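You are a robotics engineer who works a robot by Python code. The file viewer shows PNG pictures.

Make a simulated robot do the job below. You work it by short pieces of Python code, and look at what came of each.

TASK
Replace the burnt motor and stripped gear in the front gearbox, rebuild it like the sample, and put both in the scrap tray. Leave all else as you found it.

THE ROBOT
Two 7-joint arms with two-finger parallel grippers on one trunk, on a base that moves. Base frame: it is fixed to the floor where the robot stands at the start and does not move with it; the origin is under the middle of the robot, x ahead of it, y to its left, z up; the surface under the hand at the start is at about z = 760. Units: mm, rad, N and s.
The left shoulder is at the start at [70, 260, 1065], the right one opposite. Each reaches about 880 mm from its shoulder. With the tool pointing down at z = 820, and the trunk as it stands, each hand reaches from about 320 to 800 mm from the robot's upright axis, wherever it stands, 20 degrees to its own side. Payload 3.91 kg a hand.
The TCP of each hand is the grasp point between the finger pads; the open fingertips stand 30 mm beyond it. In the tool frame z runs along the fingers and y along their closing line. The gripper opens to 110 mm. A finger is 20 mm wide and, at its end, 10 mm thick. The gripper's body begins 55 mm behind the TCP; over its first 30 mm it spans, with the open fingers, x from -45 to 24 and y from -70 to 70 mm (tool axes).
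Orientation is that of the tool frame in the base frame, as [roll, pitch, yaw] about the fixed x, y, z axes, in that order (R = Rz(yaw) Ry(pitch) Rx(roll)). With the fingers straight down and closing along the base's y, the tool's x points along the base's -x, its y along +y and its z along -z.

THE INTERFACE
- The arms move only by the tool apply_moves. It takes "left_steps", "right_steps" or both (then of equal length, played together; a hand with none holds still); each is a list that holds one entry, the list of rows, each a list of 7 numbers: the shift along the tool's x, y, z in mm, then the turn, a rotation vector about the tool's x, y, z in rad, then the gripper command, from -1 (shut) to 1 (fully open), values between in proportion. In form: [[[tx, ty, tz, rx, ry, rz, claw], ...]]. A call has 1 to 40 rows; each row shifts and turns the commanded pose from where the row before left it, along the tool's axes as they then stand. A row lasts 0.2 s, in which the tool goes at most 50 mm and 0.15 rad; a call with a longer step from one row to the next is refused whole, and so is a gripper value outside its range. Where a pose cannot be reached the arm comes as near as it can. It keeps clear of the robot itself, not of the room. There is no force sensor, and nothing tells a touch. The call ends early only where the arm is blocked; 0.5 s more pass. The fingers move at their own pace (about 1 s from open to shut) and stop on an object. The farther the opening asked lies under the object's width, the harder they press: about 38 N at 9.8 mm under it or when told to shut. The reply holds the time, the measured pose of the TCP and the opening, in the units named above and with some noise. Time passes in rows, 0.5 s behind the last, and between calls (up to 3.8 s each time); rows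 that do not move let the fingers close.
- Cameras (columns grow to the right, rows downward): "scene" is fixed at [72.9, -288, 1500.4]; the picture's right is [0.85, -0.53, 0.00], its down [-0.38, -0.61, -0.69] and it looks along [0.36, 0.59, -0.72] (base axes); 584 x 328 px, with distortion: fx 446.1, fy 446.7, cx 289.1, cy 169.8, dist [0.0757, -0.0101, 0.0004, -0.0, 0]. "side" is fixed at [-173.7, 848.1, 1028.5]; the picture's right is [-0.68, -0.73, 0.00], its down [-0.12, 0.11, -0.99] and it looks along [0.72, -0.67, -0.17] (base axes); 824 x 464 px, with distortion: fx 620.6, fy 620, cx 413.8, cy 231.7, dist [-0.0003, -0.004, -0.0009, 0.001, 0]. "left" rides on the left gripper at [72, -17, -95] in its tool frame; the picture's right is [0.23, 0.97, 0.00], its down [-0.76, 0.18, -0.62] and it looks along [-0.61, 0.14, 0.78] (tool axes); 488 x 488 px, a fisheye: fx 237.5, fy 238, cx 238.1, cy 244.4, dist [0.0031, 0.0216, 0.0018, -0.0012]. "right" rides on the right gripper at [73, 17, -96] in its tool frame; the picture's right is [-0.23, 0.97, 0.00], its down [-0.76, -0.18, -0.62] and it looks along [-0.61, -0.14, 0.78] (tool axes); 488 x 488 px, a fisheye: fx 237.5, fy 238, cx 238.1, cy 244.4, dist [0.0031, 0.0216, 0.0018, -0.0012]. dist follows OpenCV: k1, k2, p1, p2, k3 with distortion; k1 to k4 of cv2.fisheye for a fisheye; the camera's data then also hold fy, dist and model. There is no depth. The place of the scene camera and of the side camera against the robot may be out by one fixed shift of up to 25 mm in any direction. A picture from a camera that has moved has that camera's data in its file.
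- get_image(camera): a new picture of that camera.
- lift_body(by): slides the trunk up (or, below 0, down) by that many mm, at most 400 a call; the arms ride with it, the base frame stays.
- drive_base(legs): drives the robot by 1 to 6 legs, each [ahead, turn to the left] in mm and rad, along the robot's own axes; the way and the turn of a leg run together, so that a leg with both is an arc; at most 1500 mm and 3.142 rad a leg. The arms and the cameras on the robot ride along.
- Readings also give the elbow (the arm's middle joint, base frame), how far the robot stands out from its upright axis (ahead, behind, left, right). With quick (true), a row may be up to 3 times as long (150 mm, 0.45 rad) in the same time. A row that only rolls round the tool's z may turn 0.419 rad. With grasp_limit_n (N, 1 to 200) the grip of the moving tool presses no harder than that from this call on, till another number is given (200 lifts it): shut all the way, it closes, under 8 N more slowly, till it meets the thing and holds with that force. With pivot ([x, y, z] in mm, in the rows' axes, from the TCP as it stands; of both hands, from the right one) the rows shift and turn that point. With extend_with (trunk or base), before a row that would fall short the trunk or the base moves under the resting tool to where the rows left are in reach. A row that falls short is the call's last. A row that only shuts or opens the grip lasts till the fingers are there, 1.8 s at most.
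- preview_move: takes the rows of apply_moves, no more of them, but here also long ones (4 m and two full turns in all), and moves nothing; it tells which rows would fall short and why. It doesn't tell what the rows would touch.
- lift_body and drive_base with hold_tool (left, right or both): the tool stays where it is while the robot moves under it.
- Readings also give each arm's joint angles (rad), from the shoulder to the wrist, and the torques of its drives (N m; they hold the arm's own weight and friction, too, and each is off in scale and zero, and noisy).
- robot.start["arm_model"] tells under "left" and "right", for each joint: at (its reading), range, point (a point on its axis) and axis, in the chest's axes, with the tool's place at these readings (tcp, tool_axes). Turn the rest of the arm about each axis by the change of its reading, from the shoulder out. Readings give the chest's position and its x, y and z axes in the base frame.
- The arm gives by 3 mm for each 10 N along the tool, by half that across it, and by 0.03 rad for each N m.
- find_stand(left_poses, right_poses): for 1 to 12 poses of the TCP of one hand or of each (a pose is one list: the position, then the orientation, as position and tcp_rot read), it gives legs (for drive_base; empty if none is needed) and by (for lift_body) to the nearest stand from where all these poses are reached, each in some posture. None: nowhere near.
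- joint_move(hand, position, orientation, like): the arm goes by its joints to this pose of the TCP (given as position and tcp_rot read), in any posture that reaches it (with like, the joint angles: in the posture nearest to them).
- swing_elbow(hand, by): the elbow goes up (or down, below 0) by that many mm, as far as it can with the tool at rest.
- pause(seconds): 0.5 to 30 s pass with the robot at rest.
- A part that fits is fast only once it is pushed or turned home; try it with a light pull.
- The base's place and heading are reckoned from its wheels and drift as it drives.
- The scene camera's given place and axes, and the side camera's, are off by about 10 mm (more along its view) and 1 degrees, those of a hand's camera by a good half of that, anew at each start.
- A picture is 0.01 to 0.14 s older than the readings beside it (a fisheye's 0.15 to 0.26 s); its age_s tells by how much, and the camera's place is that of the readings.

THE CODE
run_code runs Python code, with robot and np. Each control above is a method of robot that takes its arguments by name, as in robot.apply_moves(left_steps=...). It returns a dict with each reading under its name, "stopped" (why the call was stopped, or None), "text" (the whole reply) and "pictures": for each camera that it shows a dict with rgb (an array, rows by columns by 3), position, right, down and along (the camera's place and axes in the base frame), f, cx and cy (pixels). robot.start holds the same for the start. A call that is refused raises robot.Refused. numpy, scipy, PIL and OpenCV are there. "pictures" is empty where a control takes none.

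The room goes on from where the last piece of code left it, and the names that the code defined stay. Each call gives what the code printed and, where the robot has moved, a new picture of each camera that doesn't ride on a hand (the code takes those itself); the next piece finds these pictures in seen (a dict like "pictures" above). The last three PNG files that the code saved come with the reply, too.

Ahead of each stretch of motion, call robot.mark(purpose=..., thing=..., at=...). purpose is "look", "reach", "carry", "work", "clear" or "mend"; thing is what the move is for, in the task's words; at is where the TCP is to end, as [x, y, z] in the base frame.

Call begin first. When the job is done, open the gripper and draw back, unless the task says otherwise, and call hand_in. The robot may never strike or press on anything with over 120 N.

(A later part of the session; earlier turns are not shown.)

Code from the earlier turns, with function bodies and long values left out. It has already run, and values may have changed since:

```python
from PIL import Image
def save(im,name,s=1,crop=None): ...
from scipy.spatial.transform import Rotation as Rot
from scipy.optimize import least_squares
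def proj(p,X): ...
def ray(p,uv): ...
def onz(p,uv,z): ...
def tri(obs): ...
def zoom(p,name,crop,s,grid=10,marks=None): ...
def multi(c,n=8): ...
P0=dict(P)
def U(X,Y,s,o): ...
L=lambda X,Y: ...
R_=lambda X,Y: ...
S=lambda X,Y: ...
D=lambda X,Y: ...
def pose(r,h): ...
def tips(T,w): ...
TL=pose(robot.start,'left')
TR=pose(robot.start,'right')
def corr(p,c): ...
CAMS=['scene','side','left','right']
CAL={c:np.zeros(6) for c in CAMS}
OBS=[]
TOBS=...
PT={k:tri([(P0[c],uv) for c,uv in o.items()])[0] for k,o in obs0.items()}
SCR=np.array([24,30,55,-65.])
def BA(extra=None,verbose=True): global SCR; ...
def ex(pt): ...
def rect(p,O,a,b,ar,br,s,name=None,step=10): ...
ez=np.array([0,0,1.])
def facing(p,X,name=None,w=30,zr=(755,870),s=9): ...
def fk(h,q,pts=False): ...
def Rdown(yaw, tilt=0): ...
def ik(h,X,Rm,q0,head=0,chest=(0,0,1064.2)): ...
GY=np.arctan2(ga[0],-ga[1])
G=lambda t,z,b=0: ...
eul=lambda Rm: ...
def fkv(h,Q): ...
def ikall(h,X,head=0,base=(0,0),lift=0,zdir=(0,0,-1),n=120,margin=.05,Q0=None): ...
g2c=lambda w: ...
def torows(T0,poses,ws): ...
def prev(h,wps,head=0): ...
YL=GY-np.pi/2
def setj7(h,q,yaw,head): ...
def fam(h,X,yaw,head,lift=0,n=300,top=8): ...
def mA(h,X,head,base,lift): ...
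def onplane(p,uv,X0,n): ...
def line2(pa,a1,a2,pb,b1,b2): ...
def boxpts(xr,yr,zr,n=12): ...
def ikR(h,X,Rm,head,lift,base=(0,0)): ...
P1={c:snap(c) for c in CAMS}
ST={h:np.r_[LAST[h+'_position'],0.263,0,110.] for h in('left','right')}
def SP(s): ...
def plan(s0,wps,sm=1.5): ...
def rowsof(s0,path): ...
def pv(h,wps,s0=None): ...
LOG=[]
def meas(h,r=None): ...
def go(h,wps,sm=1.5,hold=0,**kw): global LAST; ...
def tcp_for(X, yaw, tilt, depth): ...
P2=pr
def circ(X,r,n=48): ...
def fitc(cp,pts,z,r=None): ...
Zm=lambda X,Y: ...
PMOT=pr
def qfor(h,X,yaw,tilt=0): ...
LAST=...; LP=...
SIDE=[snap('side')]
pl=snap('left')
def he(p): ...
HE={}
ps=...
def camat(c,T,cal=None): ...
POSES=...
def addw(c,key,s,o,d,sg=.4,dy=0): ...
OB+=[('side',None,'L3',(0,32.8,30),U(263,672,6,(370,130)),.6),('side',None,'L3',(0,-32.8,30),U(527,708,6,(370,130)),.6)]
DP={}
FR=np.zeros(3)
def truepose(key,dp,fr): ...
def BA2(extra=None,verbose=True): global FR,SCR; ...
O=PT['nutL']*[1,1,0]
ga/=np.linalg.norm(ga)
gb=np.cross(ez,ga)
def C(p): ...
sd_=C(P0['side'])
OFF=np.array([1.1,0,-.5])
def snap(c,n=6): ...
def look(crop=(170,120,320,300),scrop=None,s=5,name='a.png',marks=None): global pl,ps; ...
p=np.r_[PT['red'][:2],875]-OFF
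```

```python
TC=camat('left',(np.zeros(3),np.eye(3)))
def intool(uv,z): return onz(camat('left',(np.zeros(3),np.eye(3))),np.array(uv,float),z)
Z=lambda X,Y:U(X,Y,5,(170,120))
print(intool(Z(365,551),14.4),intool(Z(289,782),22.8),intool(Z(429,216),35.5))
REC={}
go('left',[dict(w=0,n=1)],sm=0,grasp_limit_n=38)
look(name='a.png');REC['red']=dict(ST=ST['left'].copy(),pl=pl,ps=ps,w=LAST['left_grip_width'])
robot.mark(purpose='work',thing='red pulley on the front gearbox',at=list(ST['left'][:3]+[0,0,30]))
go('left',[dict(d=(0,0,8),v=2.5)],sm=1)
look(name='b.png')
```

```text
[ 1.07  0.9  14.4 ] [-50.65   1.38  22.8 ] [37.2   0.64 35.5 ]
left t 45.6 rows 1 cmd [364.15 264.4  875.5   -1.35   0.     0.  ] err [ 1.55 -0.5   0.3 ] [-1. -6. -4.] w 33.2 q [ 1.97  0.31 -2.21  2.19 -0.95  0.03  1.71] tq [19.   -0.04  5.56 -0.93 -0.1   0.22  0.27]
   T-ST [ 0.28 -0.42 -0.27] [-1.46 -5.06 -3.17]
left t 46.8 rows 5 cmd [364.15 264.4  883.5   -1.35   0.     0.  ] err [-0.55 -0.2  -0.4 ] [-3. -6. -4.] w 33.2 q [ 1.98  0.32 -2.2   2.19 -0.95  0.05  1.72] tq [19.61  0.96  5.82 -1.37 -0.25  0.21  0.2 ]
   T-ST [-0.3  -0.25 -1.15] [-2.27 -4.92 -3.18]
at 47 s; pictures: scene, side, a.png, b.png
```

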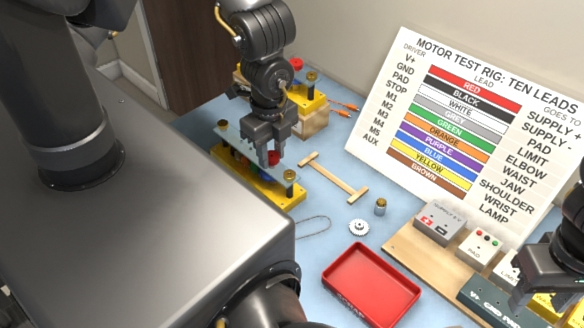

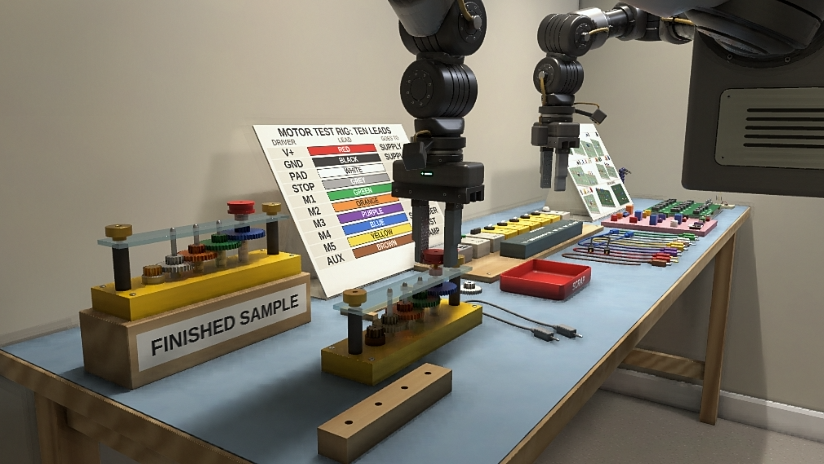

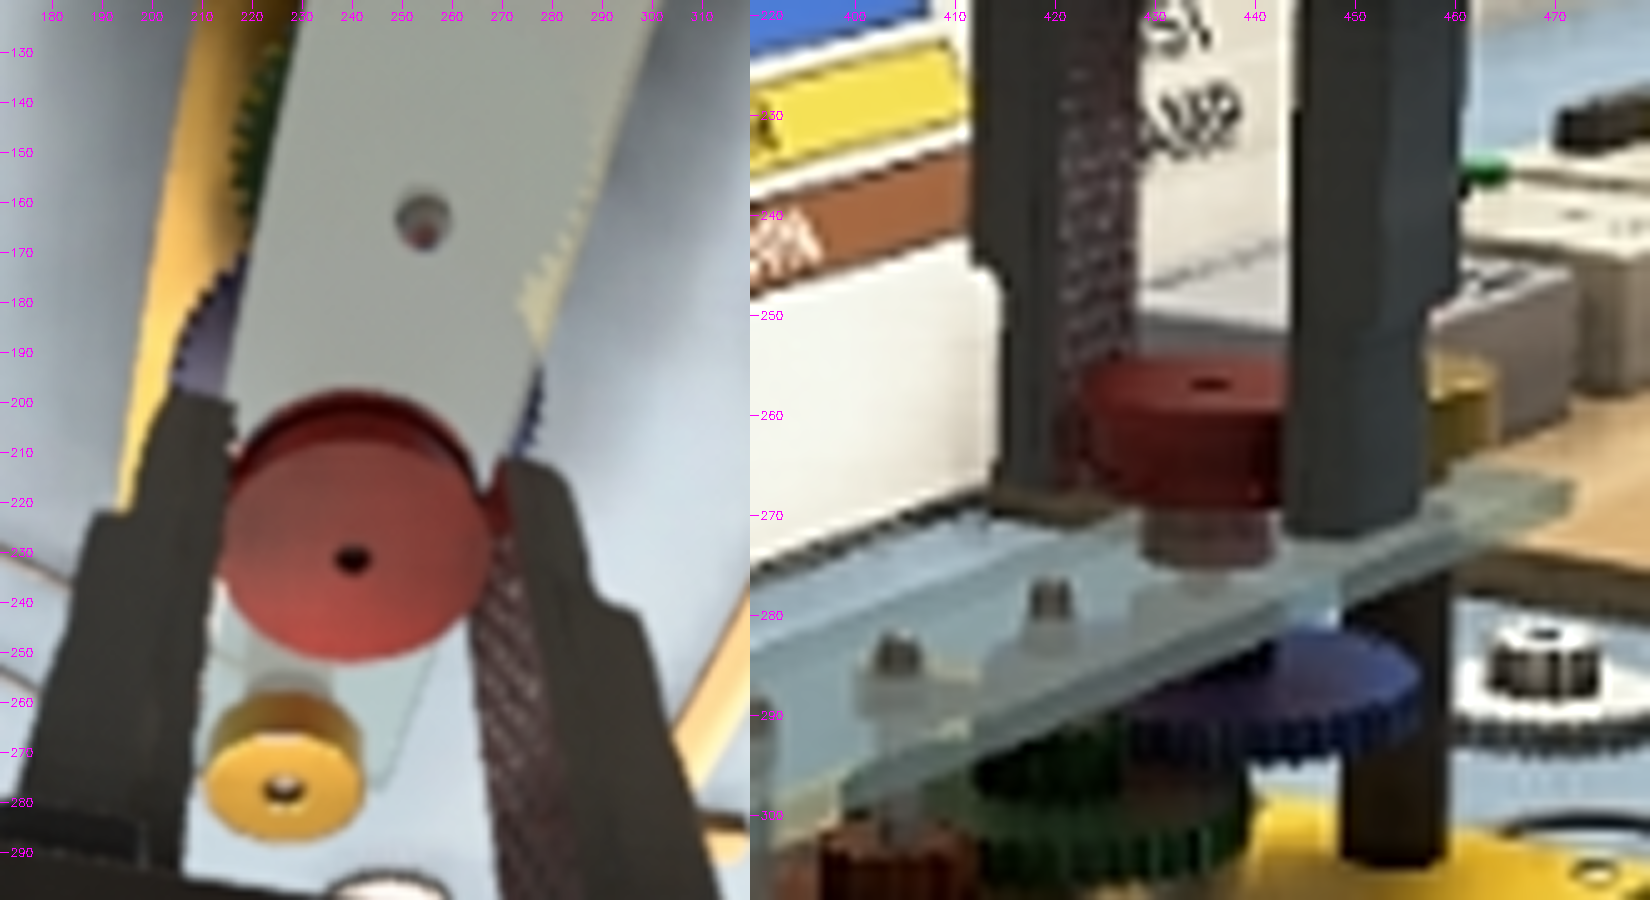

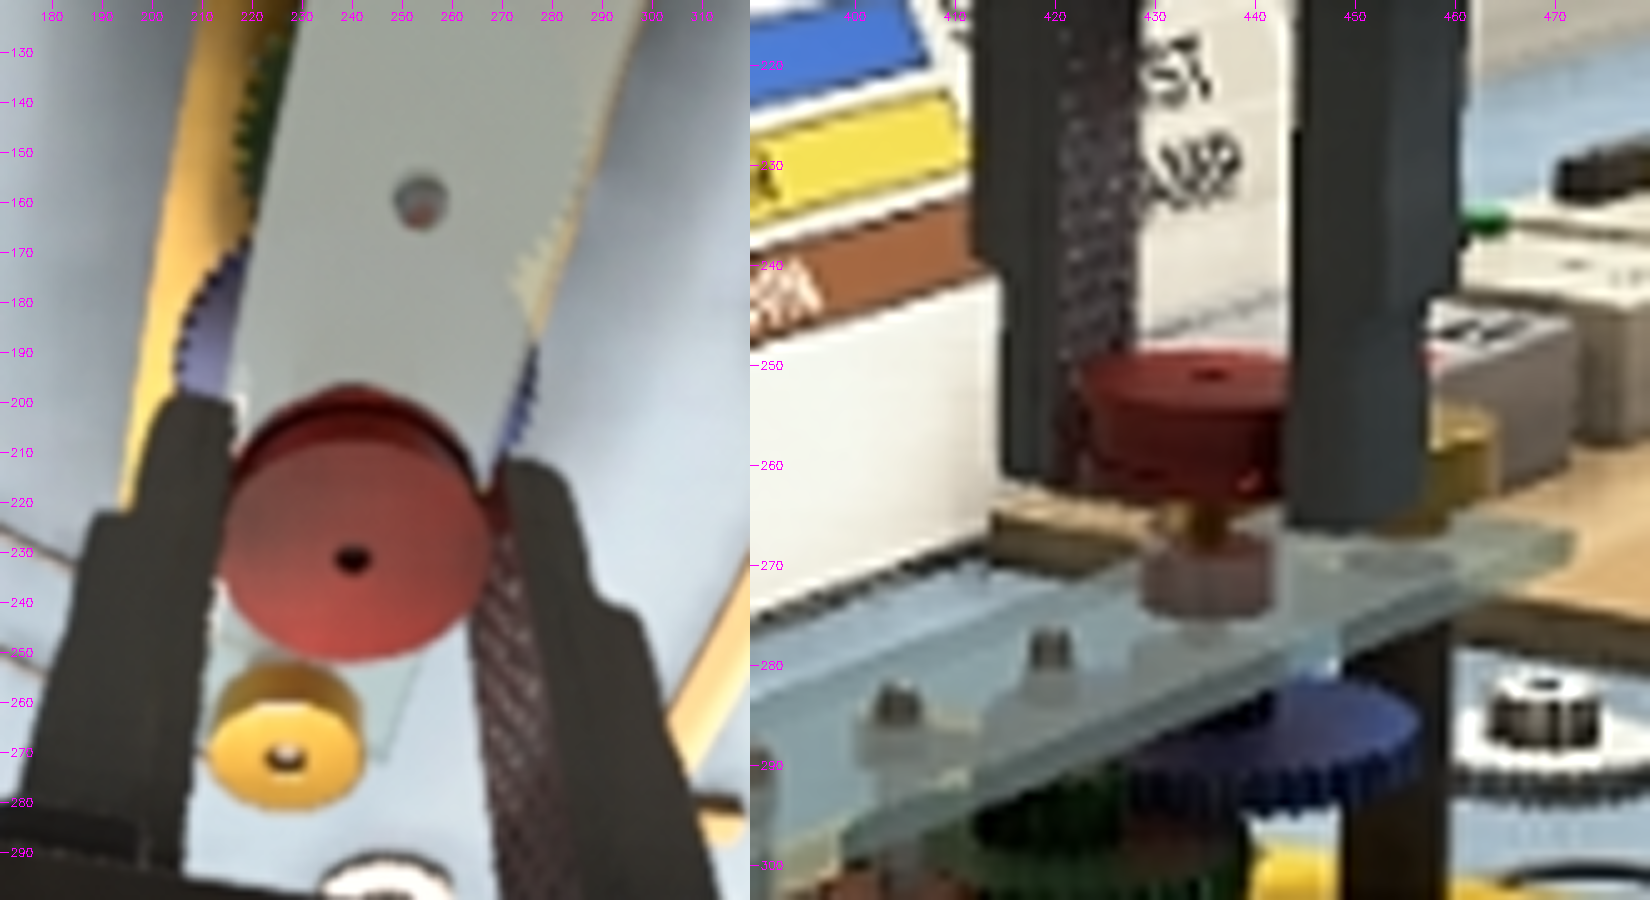

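```python
print(intool(Z(353,559),14.4))
for nm,X in dict(blue=G(160,797,-80),green=G(95,797,-80),orange=G(55,797,85),og=G(357,797,-58),om=G(357,810,-2),nr=G(252,795,60),nl=G(-50,795,10),pul=G(115,791,75)).items(): print(nm,X,*qfor('left',X,YL))
PARK={'red':G(115,760,75)}
robot.mark(purpose='carry',thing='red pulley',at=list(PARK['red']+[0,0,31]))
go('left',[dict(d=(0,0,18),v=8),dict(p=PARK['red']+[0,0,130],v=30),dict(p=PARK['red']+[0,0,50],v=30),dict(p=PARK['red']+[0,0,35],v=12)])
look(crop=(120,100,340,300),s=4.5,scrop=(340,230,480,350))
```

```text
[-0.44 -0.25 14.4 ]
blue [286.07 251.69 797.  ] [ 1.8   0.2  -2.38  2.34 -0.83 -0.31  1.87] 0.1721566324701116 [ 342.6   418.9  1219.34]
green [271.76 315.09 797.  ] [ 1.8   0.43 -2.42  2.38 -0.86 -0.34  1.67] 0.1373983448019067 [ 299.03  495.35 1213.06]
orange [423.9  390.44 797.  ] [ 1.7   0.56 -2.15  1.77 -1.05  0.01  1.13] 0.4138681295021609 [ 274.91  529.53 1180.09]
og [350.9   64.36 797.  ] [ 1.64 -0.18 -2.01  1.9  -1.12 -0.08  2.01] 0.22041270630579224 [ 379.26  272.05 1167.63]
om [405.53  76.69 810.  ] [ 1.67 -0.14 -2.    1.75 -1.12  0.02  1.83] 0.26055919689610496 [ 378.38  286.97 1177.56]
nr [442.89 192.76 795.  ] [ 1.69  0.1  -2.13  1.73 -1.02  0.04  1.57] 0.4398835115719306 [ 362.67  377.06 1183.52]
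nl [327.63 476.35 795.  ] [ 1.72  0.91 -2.19  1.98 -1.07 -0.1   0.97] 0.3756356071436713 [ 170.78  607.47 1175.31]
pul [427.36 329.71 791.  ] [ 1.68  0.43 -2.14  1.8  -1.04 -0.01  1.29] 0.42106605305200784 [ 306.8   491.35 1177.37]
STOPPED stopped in row 7 (left hand): the arm was blocked; the commanded pose is now the measured one time: 48.5
left_position: [383.5, 288.3, 893.7]
left_tcp_rot: [-3.061, 0.026, 1.761]
left_grip_width: 0.0
left_joint angles: [1.979, 0.391, -2.201, 2.058, -0.969, 0.213, 1.511]
left_joint torques: [20.03, 0.44, 5.85, -2.12, -0.26, -0.02, 0.25]
left_elbow: [295.5, 474.2, 1282.3]
right_position: [520.7, -232.9, 929.3]
right_tcp_rot: [3.14, 0.006, -2.074]
right_grip_width: 49.6
right_joint angles: [2.032, 0.908, -2.094, 2.121, -1.297, 0.157, 1.929]
right_joint torques: [16.86, -4.58, 7.53, -2.46, -0.05, 0.17, -0.11]
right_elbow: [432.5, -444.1, 1253.1]
left joints allow a turn about the tool's z of: [4.538, -1.396]
trunk travel left (down, up): [-664.0, 276.0]
robot x, y, heading: [0.3, -2.1, 0.267]
stands out: [511.0, 284.0, 454.0, 621.0]
chest position: [-1.4, -2.2, 1153.5]
chest axes: [[0.9657, 0.2598, 0.0013], [-0.2598, 0.9657, 0.0025], [-0.0006, -0.0028, 1.0]]
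stopped in row 7 (left hand): the arm was blocked; the commanded pose is now the measured one
Traceback (most recent call last):
  File "code40", line 6, in <module>
    go('left',[dict(d=(0,0,18),v=8),dict(p=PARK['red']+[0,0,130],v=30),dict(p=PARK['red']+[0,0,50],v=30),dict(p=PARK['red']+[0,0,35],v=12)])
    ~~^^^^^^^^^^^^^^^^^^^^^^^^^^^^^^^^^^^^^^^^^^^^^^^^^^^^^^^^^^^^^^^^^^^^^^^^^^^^^^^^^^^^^^^^^^^^^^^^^^^^^^^^^^^^^^^^^^^^^^^^^^^^^^^^^^^^^^
  File "code21", line 45, in go
    if r['stopped']: print('STOPPED',r['stopped'],r['text']);raise RuntimeError('stopped')
                                                             ^^^^^^^^^^^^^^^^^^^^^^^^^^^^^
RuntimeError: stopped
at 48 s; pictures: scene, side
```

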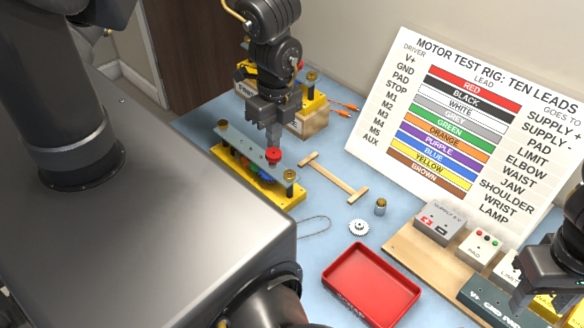

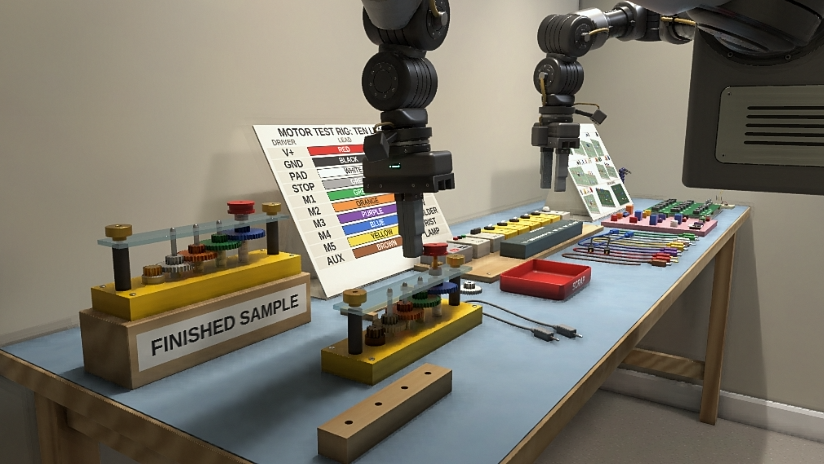

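```python
pl=snap('left');ps=snap('side');pc=snap('scene')
zoom(ps,'a.png',(395,225,485,315),11,10);zoom(pl,'b.png',(60,100,340,330),4,10)
Image.fromarray(np.hstack([facing(P0['side'],G(165,0),w=28,zr=(800,890),s=10),facing(ps,G(165,0),w=28,zr=(800,890),s=10)])).save('c.png')
```

```text
at 49 s; pictures: a.png, b.png, c.png
```

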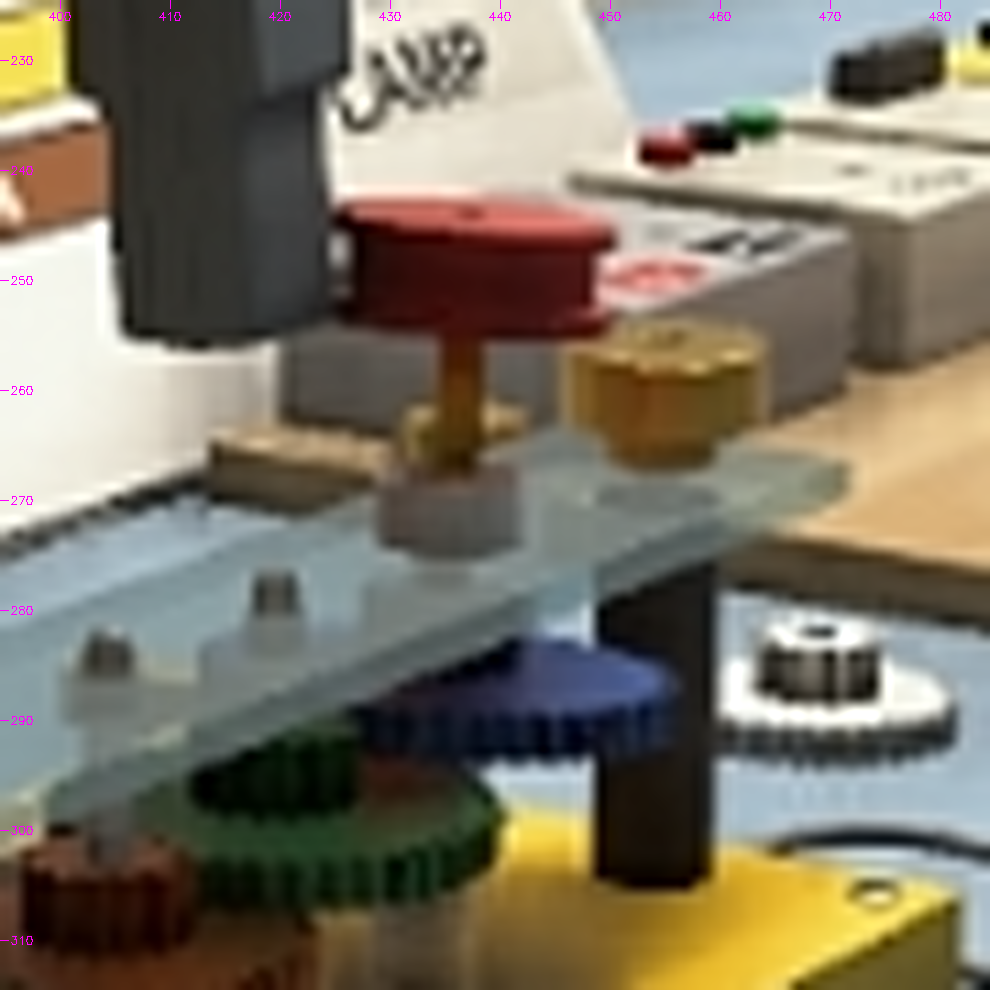

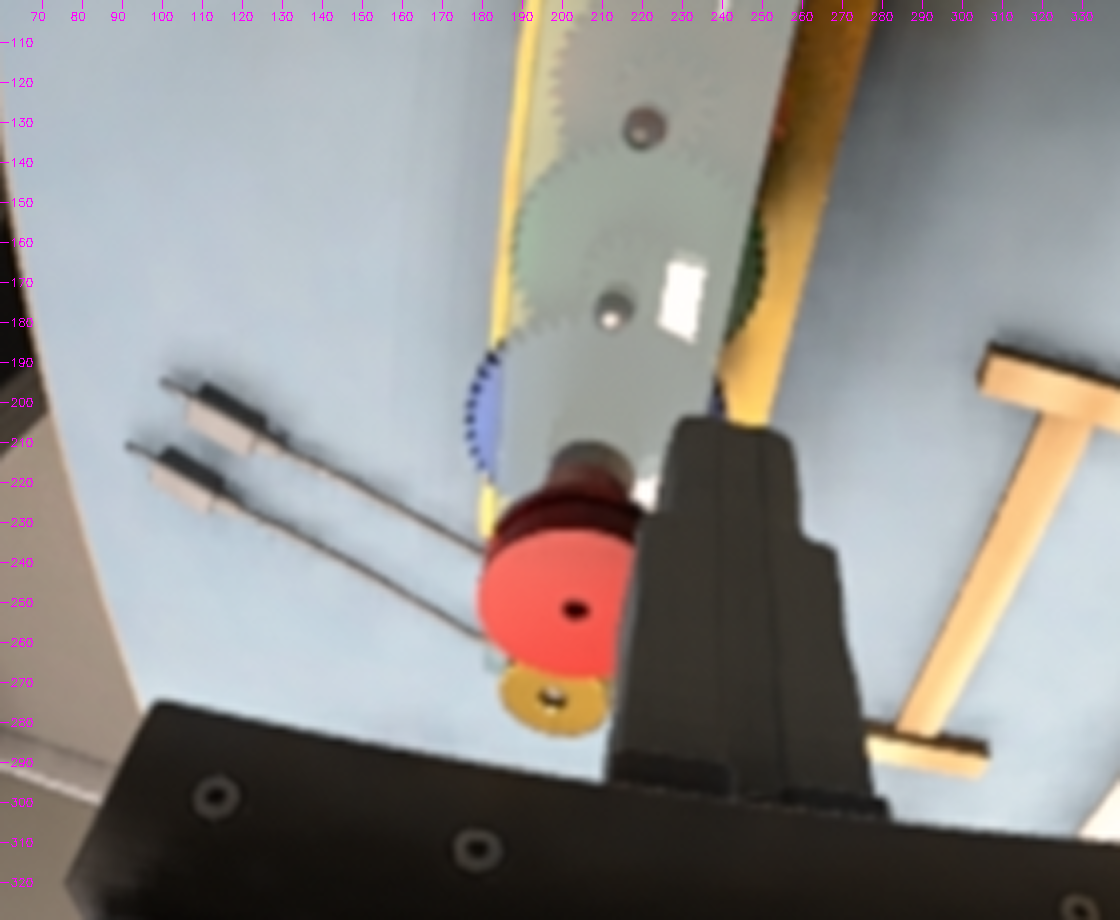

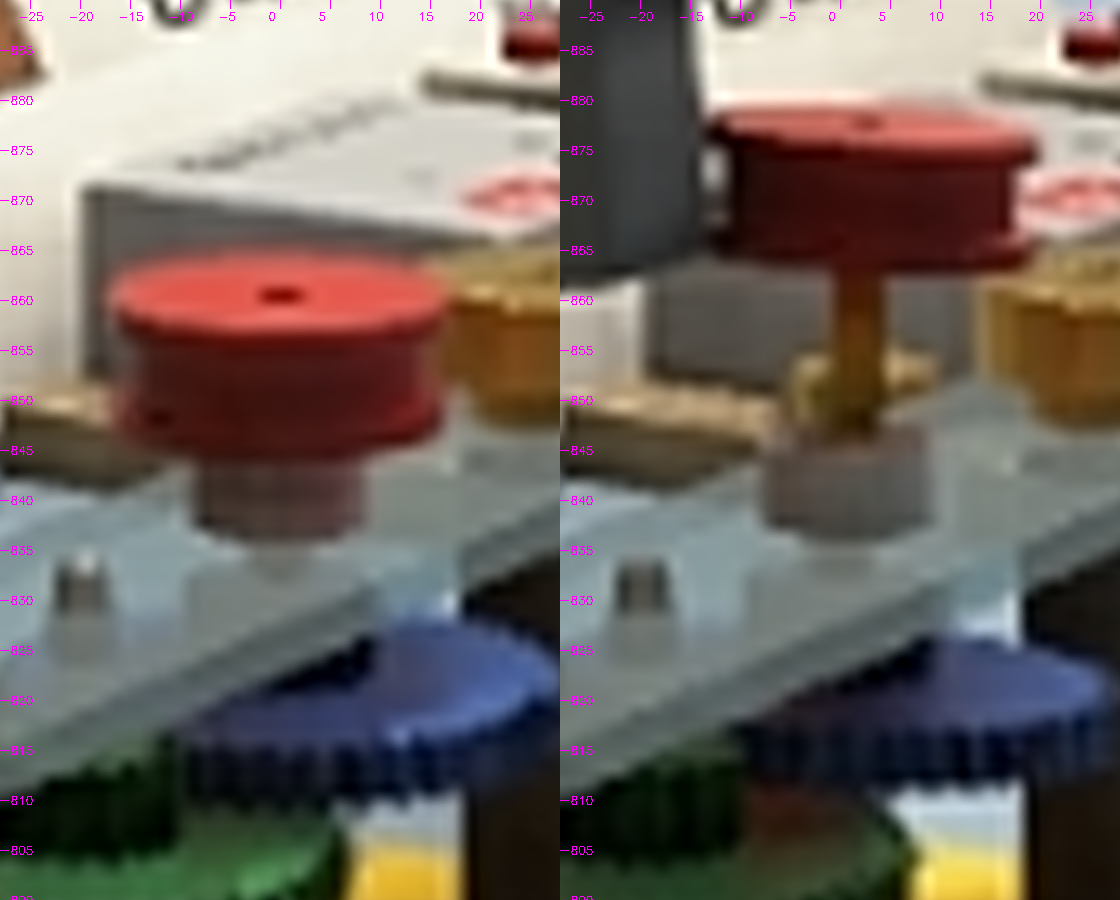

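```python
print(pl['T'][0],Rot.from_matrix(pl['T'][1]).as_euler('xyz'))
B=np.stack([pl['right'],pl['down'],pl['along']],1)@HE['left'][1].T;t2=pl['position']-B@HE['left'][0];print(t2,Rot.from_matrix(B).as_euler('xyz'))
pl['Tb']=(t2,Rot.from_matrix(B).as_matrix())
tb=lambda X:np.array([(np.array(X)-O)@ga,(np.array(X)-O)@gb,X[2]])
cl=C(pl)
Z4=lambda X,Y:U(X,Y,4,(60,100))
X,e=tri([(cl,Z4(575,609)),(sd_,U(471,213,11,(395,225)))]);print(tb(X),e)
for n,uv in dict(t3=(614,310),t2=(645,128),nutR=(552,697)).items(): print(n,tb(onz(cl,Z4(*uv),PT[n][2])),tb(PT[n]))
for i,t in enumerate((-1.15,-43.1,-85.1,-127.1)): print(*qfor('left',G(t,850,-94.2),YL),*qfor('left',G(t,900,-94.2),YL))
Image.fromarray(np.hstack([zoom(P0['scene'],None,(245,135,310,200),10,10),zoom(pc,None,(245,135,310,200),10,10)])).save('a.png')
```

```text
[382.75 288.02 893.7 ] [-3.06  0.03  1.76]
[382.   287.74 893.69] [-3.07  0.03  1.76]
[170.84  -0.4  877.28] [array([ 0.9, -0.8]), array([ 0.5, -0.4])]
t3 [133.54  -5.3  839.34] [128.94   0.15 839.34]
t2 [ 99.11  -4.96 839.57] [ 95.42   0.1  839.57]
nutR [224.07  -6.47 852.61] [217.21   0.   852.61]
[ 2.02  0.81 -2.48  2.47 -0.97 -0.22  1.41] 0.038618254445625055 [ 180.05  589.01 1250.93] None -8.567157006962145 None
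[ 2.    1.02 -2.38  2.43 -1.11 -0.17  1.23] 0.08718739189445124 [ 117.66  623.42 1223.08] [ 2.22  1.01 -2.45  2.48 -1.13 -0.03  1.28] 0.029810077457618434 [ 101.99  616.66 1267.96]
[ 2.05  1.16 -2.4   2.35 -1.17 -0.13  1.04] 0.159660646976008 [  66.94  638.4  1211.46] [ 2.21  1.18 -2.36  2.41 -1.28  0.02  1.09] 0.1024063830797508 [  50.18  636.91 1233.89]
[ 2.01  1.31 -2.29  2.26 -1.28 -0.1   0.85] 0.19104035380632056 [  20.23  646.77 1187.53] [ 2.27  1.3  -2.39  2.31 -1.36  0.04  0.9 ] 0.10995181271352239 [  10.25  643.63 1215.72]
at 49 s; pictures: a.png
```

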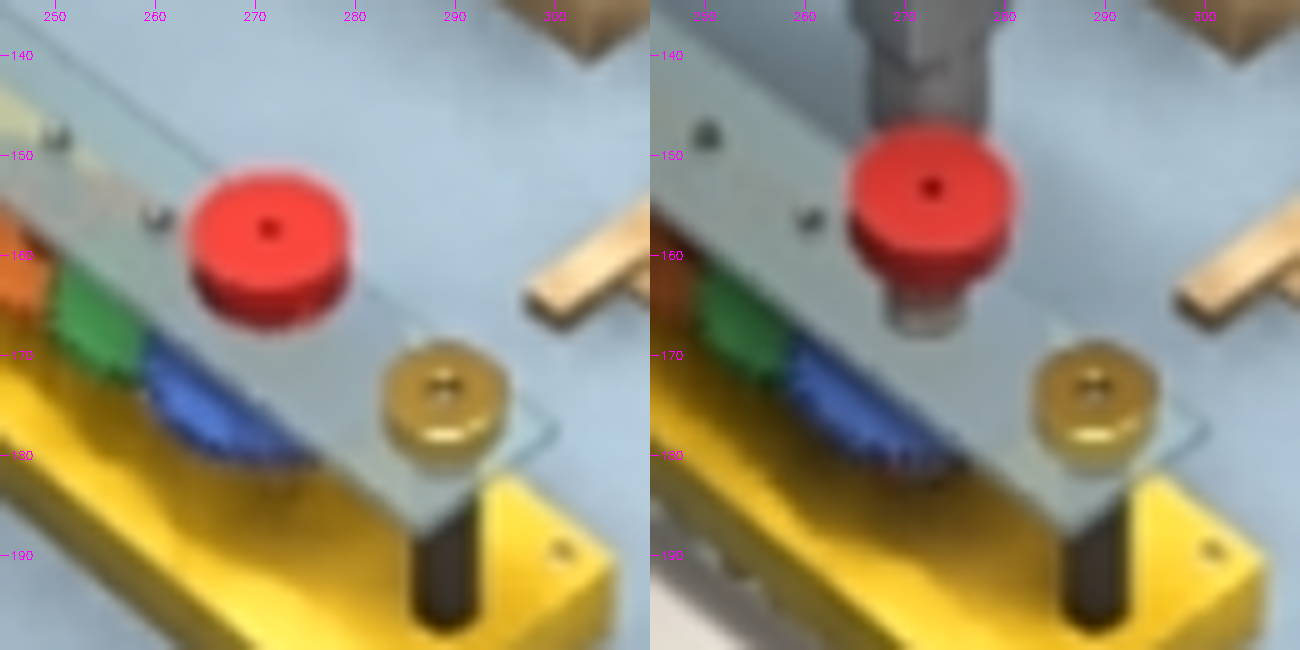

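```python
LAST=robot.pause(seconds=0.5);print(LAST['text'])
pl=snap('left');ps=snap('side');cl=C(pl)
T=pl['T'];scr=np.array([[SCR[0],y,SCR[3]] for y in(-SCR[2],-SCR[1],SCR[1],SCR[2])])
zoom(ps,'a.png',(350,130,480,290),6,10,marks=proj(sd_,np.vstack([tips(T,0),T[0]+scr@T[1].T])))
zoom(pl,'b.png',(60,60,400,340),3.5,10,marks=proj(cl,np.vstack([np.array(list(PT.values())),T[0]+scr@T[1].T])))
TRr=pose(LAST,'right')
zoom(ps,'c.png',(510,100,610,200),8,10,marks=proj(sd_,np.vstack([tips(TRr,50),TRr[0]+scr@TRr[1].T])))
```

```text
time: 49.1
left_position: [383.1, 288.5, 893.1]
left_tcp_rot: [-3.065, 0.028, 1.759]
left_grip_width: 0.0
left_joint angles: [1.979, 0.391, -2.201, 2.061, -0.969, 0.206, 1.515]
left_joint torques: [20.57, 0.02, 6.03, -2.12, -0.14, -0.04, 0.24]
left_elbow: [294.0, 475.3, 1283.1]
right_position: [518.9, -231.9, 929.9]
right_tcp_rot: [-3.141, 0.004, -2.074]
right_grip_width: 49.6
right_joint angles: [2.032, 0.908, -2.094, 2.121, -1.297, 0.157, 1.929]
right_joint torques: [16.34, -3.97, 6.98, -2.62, -0.02, 0.1, -0.12]
right_elbow: [435.5, -443.2, 1254.0]
trunk travel left (down, up): [-664.0, 276.0]
robot x, y, heading: [-2.4, -0.2, 0.267]
stands out: [511.0, 284.0, 456.0, 619.0]
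chest position: [-1.5, -1.3, 1155.8]
chest axes: [[0.9657, 0.2597, 0.0009], [-0.2597, 0.9657, 0.0008], [-0.0006, -0.001, 1.0]]
at 49 s; pictures: scene, side, a.png, b.png, c.png
```

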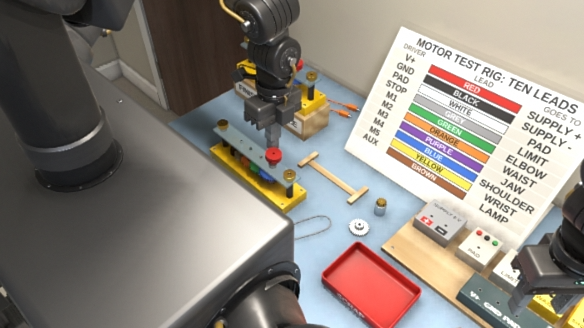

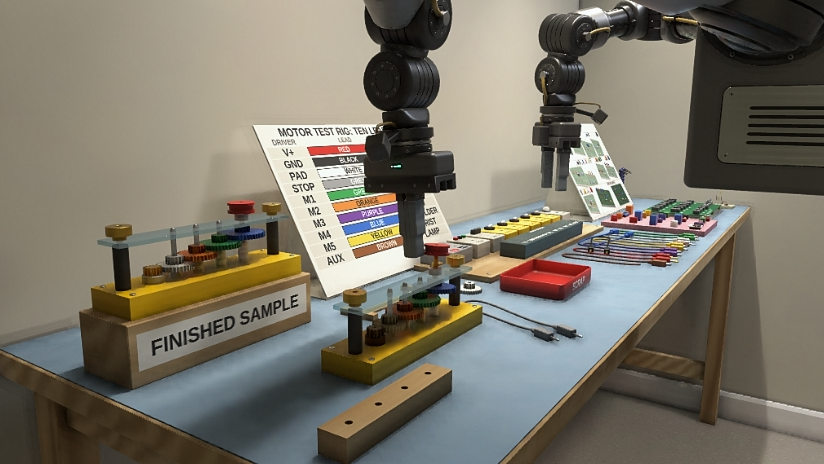

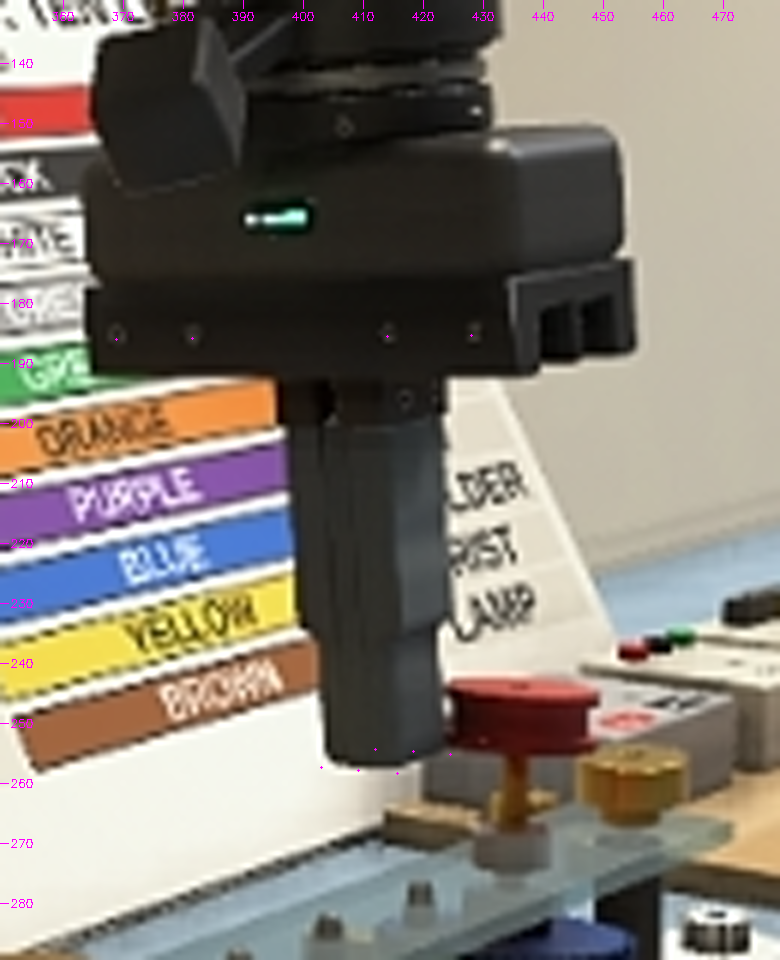

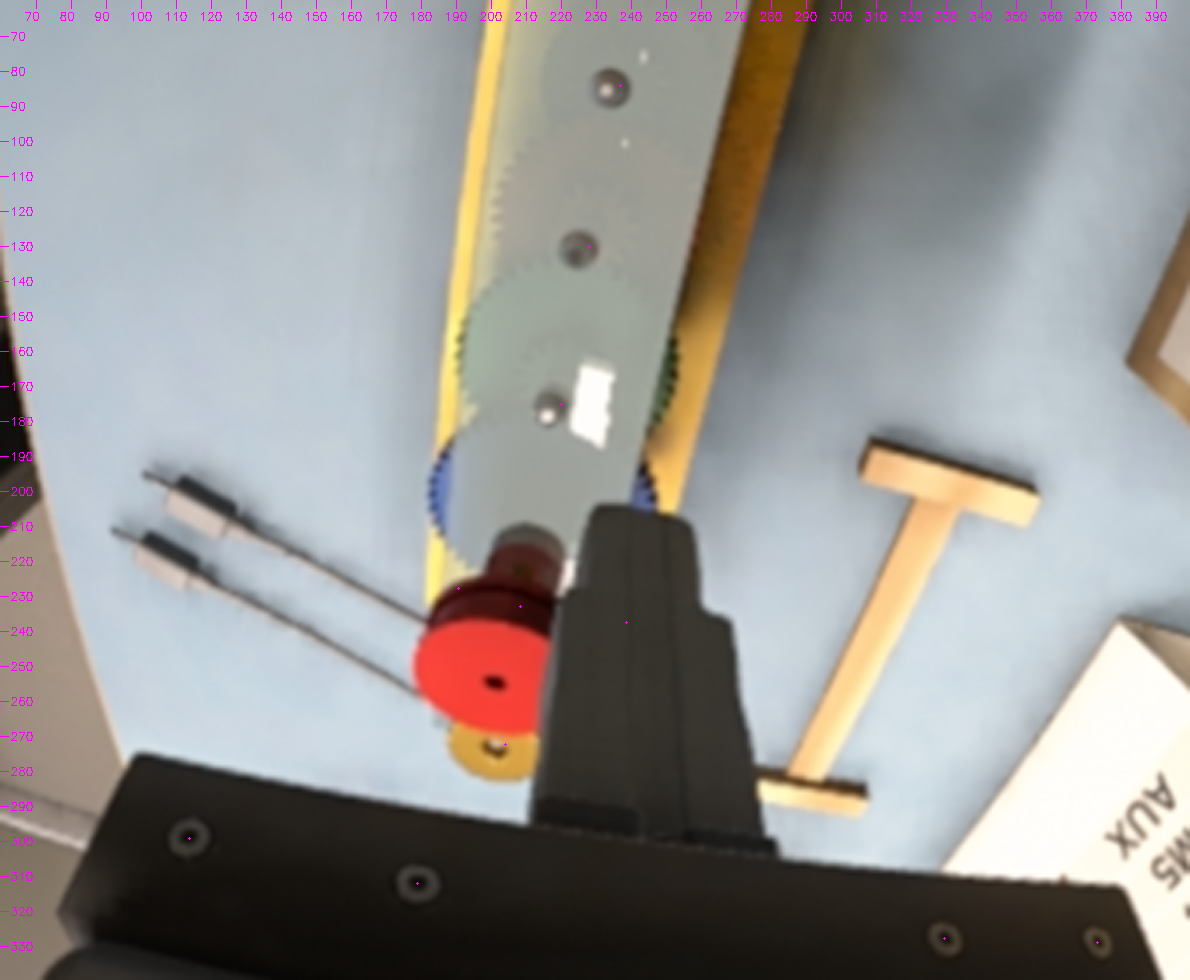

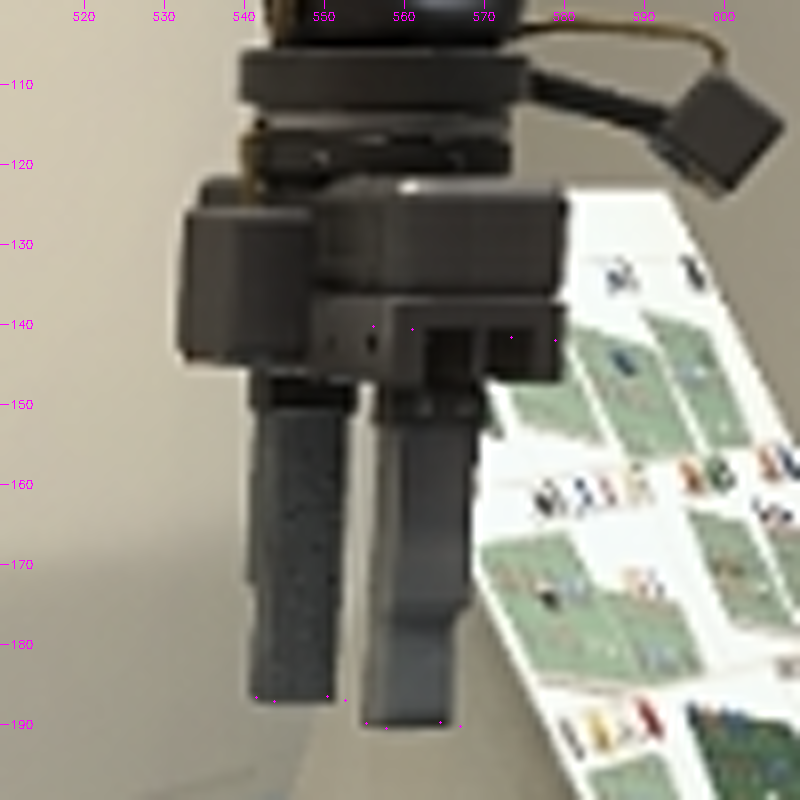

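```python
RES={'left':np.zeros(3),'right':np.zeros(3)} # leftover orientation (world rotvec) to blend out
def resync(h,T):
    ST[h][:3]=T[0];RES[h]=Rot.from_matrix(T[1]@SP(ST[h])[1].T).as_rotvec()
def go(h,wps,sm=1.5,hold=0,blend=None,**kw):
    global LAST
    path=plan(ST[h],wps,sm)
    if hold: path=np.vstack([path]+[path[-1:]]*hold)
    n=len(path);b0,b1=blend or (0,n)
    fr=1-np.clip((np.arange(n+1)-b0)/(b1-b0),0,1)
    PS=[(SP(s)[0],Rot.from_rotvec(RES[h]*f).as_matrix()@SP(s)[1]) for s,f in zip(np.vstack([ST[h],path]),fr)]
    for i in range(0,n,40):
        ch=path[i:i+40]
        r=robot.apply_moves(**{h+'_steps':[torows(PS[i],PS[i+1:i+41],ch[:,5])]},**kw);LAST=r;ST[h]=ch[-1].copy()
        LOG.append((h,ST[h].copy(),{k:v for k,v in r.items() if k!='pictures'}))
        if r['stopped']: print('STOPPED',r['stopped'],r['text']);raise RuntimeError('stopped')
    RES[h]=RES[h]*fr[-1]
    e,a=meas(h)
    print(h,'t',r['time'],'rows',len(path),'cmd',ST[h],'err',e,a.round(0),'w',r[h+'_grip_width'],'q',np.array(r[h+'_joint angles']),'tq',np.array(r[h+'_joint torques']))
    return r
resync('left',(np.array([383.2,288.3,893.5]),Rot.from_euler('xyz',[-3.063,.027,1.760]).as_matrix()))
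robot.mark(purpose='mend',thing='red pulley with its shaft',at=list(G(166,897)))
go('left',[dict(d=-ga*5+gb*5+ez*8,v=8),dict(z=922,v=14),dict(p=G(165,925,0),w=52,v=10,n=4)],blend=(2,7),hold=1)
look(crop=(170,140,320,300))
```

```text
left t 51.4 rows 10 cmd [365.21 264.42 925.    -1.35   0.    52.  ] err [-0.61  1.88 -1.  ] [-1. -8. -0.] w 52.5 q [ 2.05  0.35 -2.13  2.21 -1.01  0.14  1.72] tq [18.32  0.12  5.85 -2.14 -0.05 -0.01  0.18]
   T-ST [-1.18  2.14 -1.28] [-0.99 -7.54 -0.97]
at 51 s; pictures: scene, side, a.png
```

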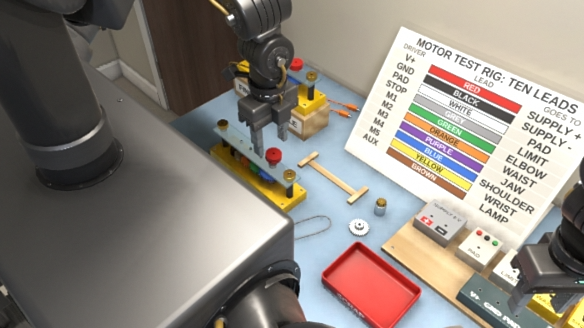

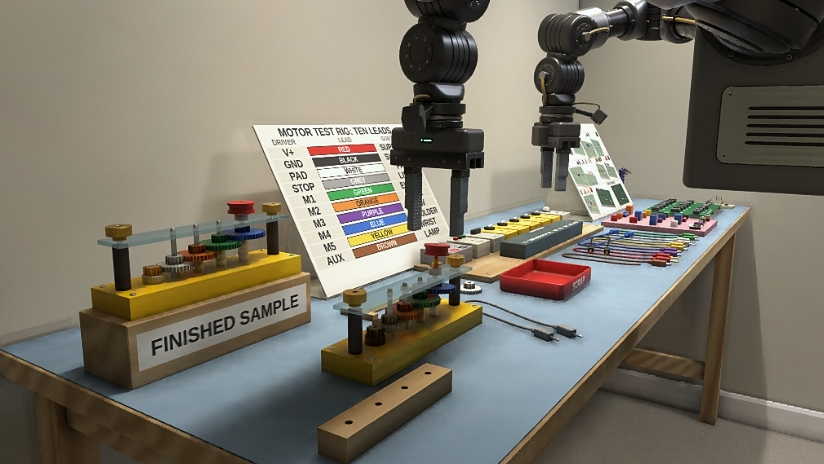

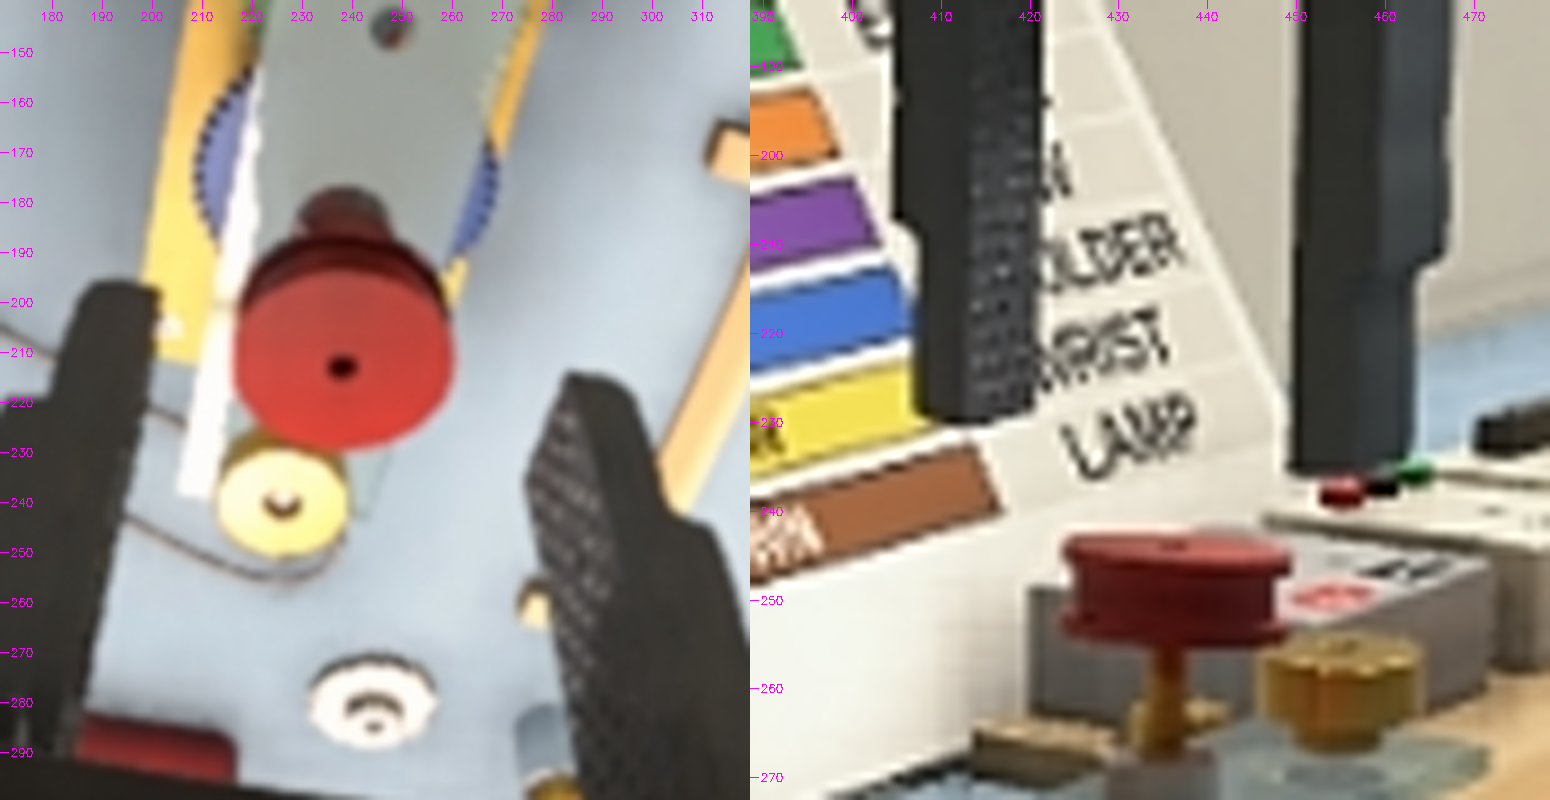

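```python
Z=lambda X,Y:U(X,Y,5,(170,140))
def refine(p,obs,verbose=True):
    # correct the hand's position (and slightly its orientation) from known points seen in its picture
    t,A=p['T']
    def mk(x): return (t+x[:3],Rot.from_rotvec(x[3:]/1000).as_matrix()@A)
    def f(x): return np.r_[((proj(camat('left',mk(x)),np.array([o[0] for o in obs]))-np.array([o[1] for o in obs]))/.4).ravel(),x[:3]/[1,1,.6],x[3:]/1.5]
    s=least_squares(f,np.zeros(6));p['Tb']=mk(s.x)
    if verbose: print('   refine',s.x,'res',s.fun[:-6]*.4,'true-ST',p['Tb'][0]-p['ST'][:3])
    return p['Tb']
refine(pl,[(PT['t3'],Z(391,26)),(PT['nutR'],Z(283,503)),(PT['sNR'],Z(167,325))])
cl=C(pl)
X,e=tri([(cl,Z(342,367)),(sd_,U(1176-750,546,800/90,(388,182)))]);print(tb(X),e)
rim=[Z(*u) for u in [(235,355),(260,297),(300,274),(345,268),(400,283),(440,320),(454,365),(435,412),(390,443),(335,452),(280,436),(247,402)]]
def fitring(cam,pts,c0,r,n0=ez):
    def f(x):
        n=np.array([x[3],x[4],1.]);n/=np.linalg.norm(n)
        return np.r_[[np.linalg.norm(onplane(cam,u,x[:3],n)-x[:3])-r for u in pts],(x[:3]-c0)*.5]
    s=least_squares(f,np.r_[c0,0,0]);return s.x,np.abs(s.fun).max()
x,e=fitring(cl,rim,X,17);print(tb(x[:3]),x[3:]@ga[:2],x[3:]@gb[:2],e)
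facing(ps,G(165,0),'a.png',w=40,zr=(790,890),s=10)
```

```text
refine [ 1.43  0.06 -0.23  0.36 -0.65 -0.1 ] res [ 0.13  0.22 -0.38 -0.18  0.54 -0.06] true-ST [ 0.25  2.2  -1.51]
[169.24   1.45 878.24] [array([ 0.9, -0.4]), array([ 0.5, -0.1])]
[170.     1.05 877.33] 0.10528536605649531 -0.027453084230440208 1.0293953211076303
at 51 s; pictures: a.png
```

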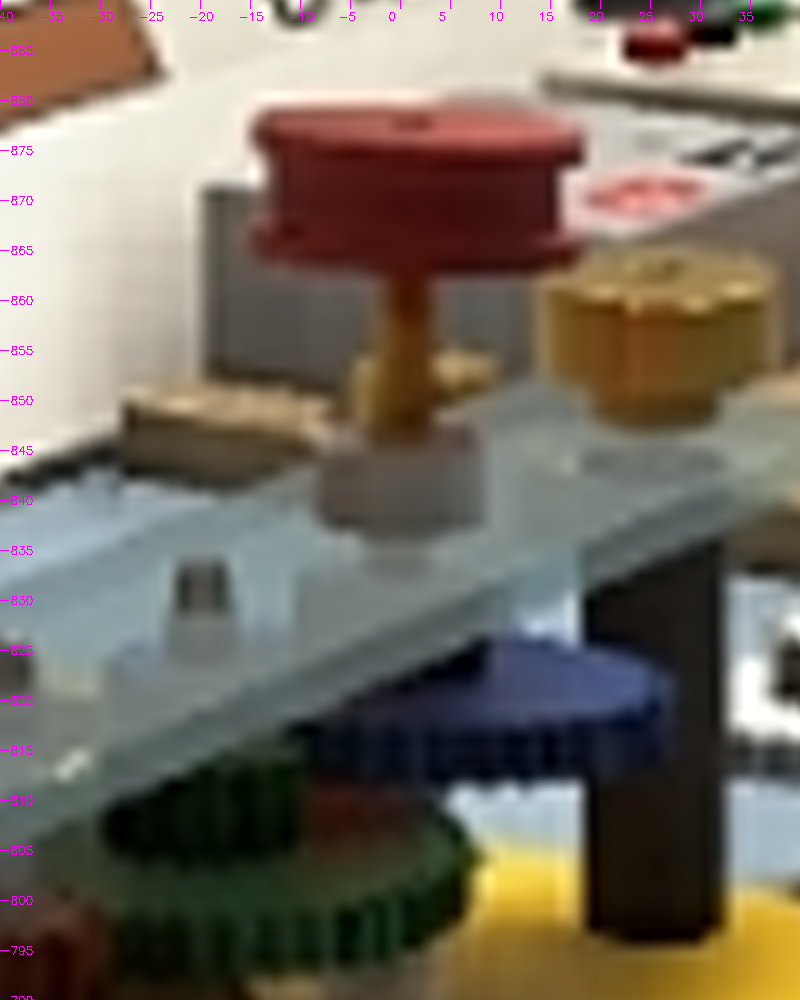

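```python
OFF=np.array([0.2,1.9,-1.0])
tl_=.09;p=tcp_for(G(169.3,878,.8),YL,tl_,14.5)-OFF
robot.mark(purpose='mend',thing='red pulley with its shaft',at=list(p))
go('left',[dict(p=p+ga*1.5+ez*16,tilt=tl_,v=12,w=48),dict(p=p,v=9)])
go('left',[dict(w=0,n=1)],sm=0,grasp_limit_n=25)
look(crop=(170,140,320,300),scrop=(390,225,480,315),name='a.png')
Image.fromarray(np.hstack([zoom(P0['side'],None,(405,265,465,325),12,10),zoom(ps,None,(405,265,465,325),12,10)])).save('b.png')
```

```text
left t 52.7 rows 5 cmd [367.02 257.23 893.44  -1.35   0.09  48.  ] err [-0.62  0.17 -0.64] [ -2. -10.   1.] w 48.5 q [ 1.98  0.25 -2.16  2.17 -1.05  0.09  1.77] tq [18.96  1.74  5.37 -1.58 -0.33 -0.14  0.14]
left t 53.9 rows 1 cmd [367.02 257.23 893.44  -1.35   0.09   0.  ] err [-0.72  0.47 -1.14] [  0. -10.   1.] w 32.8 q [ 1.98  0.25 -2.16  2.17 -1.05  0.09  1.77] tq [19.14  0.71  6.06 -1.85 -0.35  0.04  0.2 ]
   T-ST [-1.    1.2  -1.01] [-0.29 -9.65 -0.56]
at 54 s; pictures: scene, side, a.png, b.png
```

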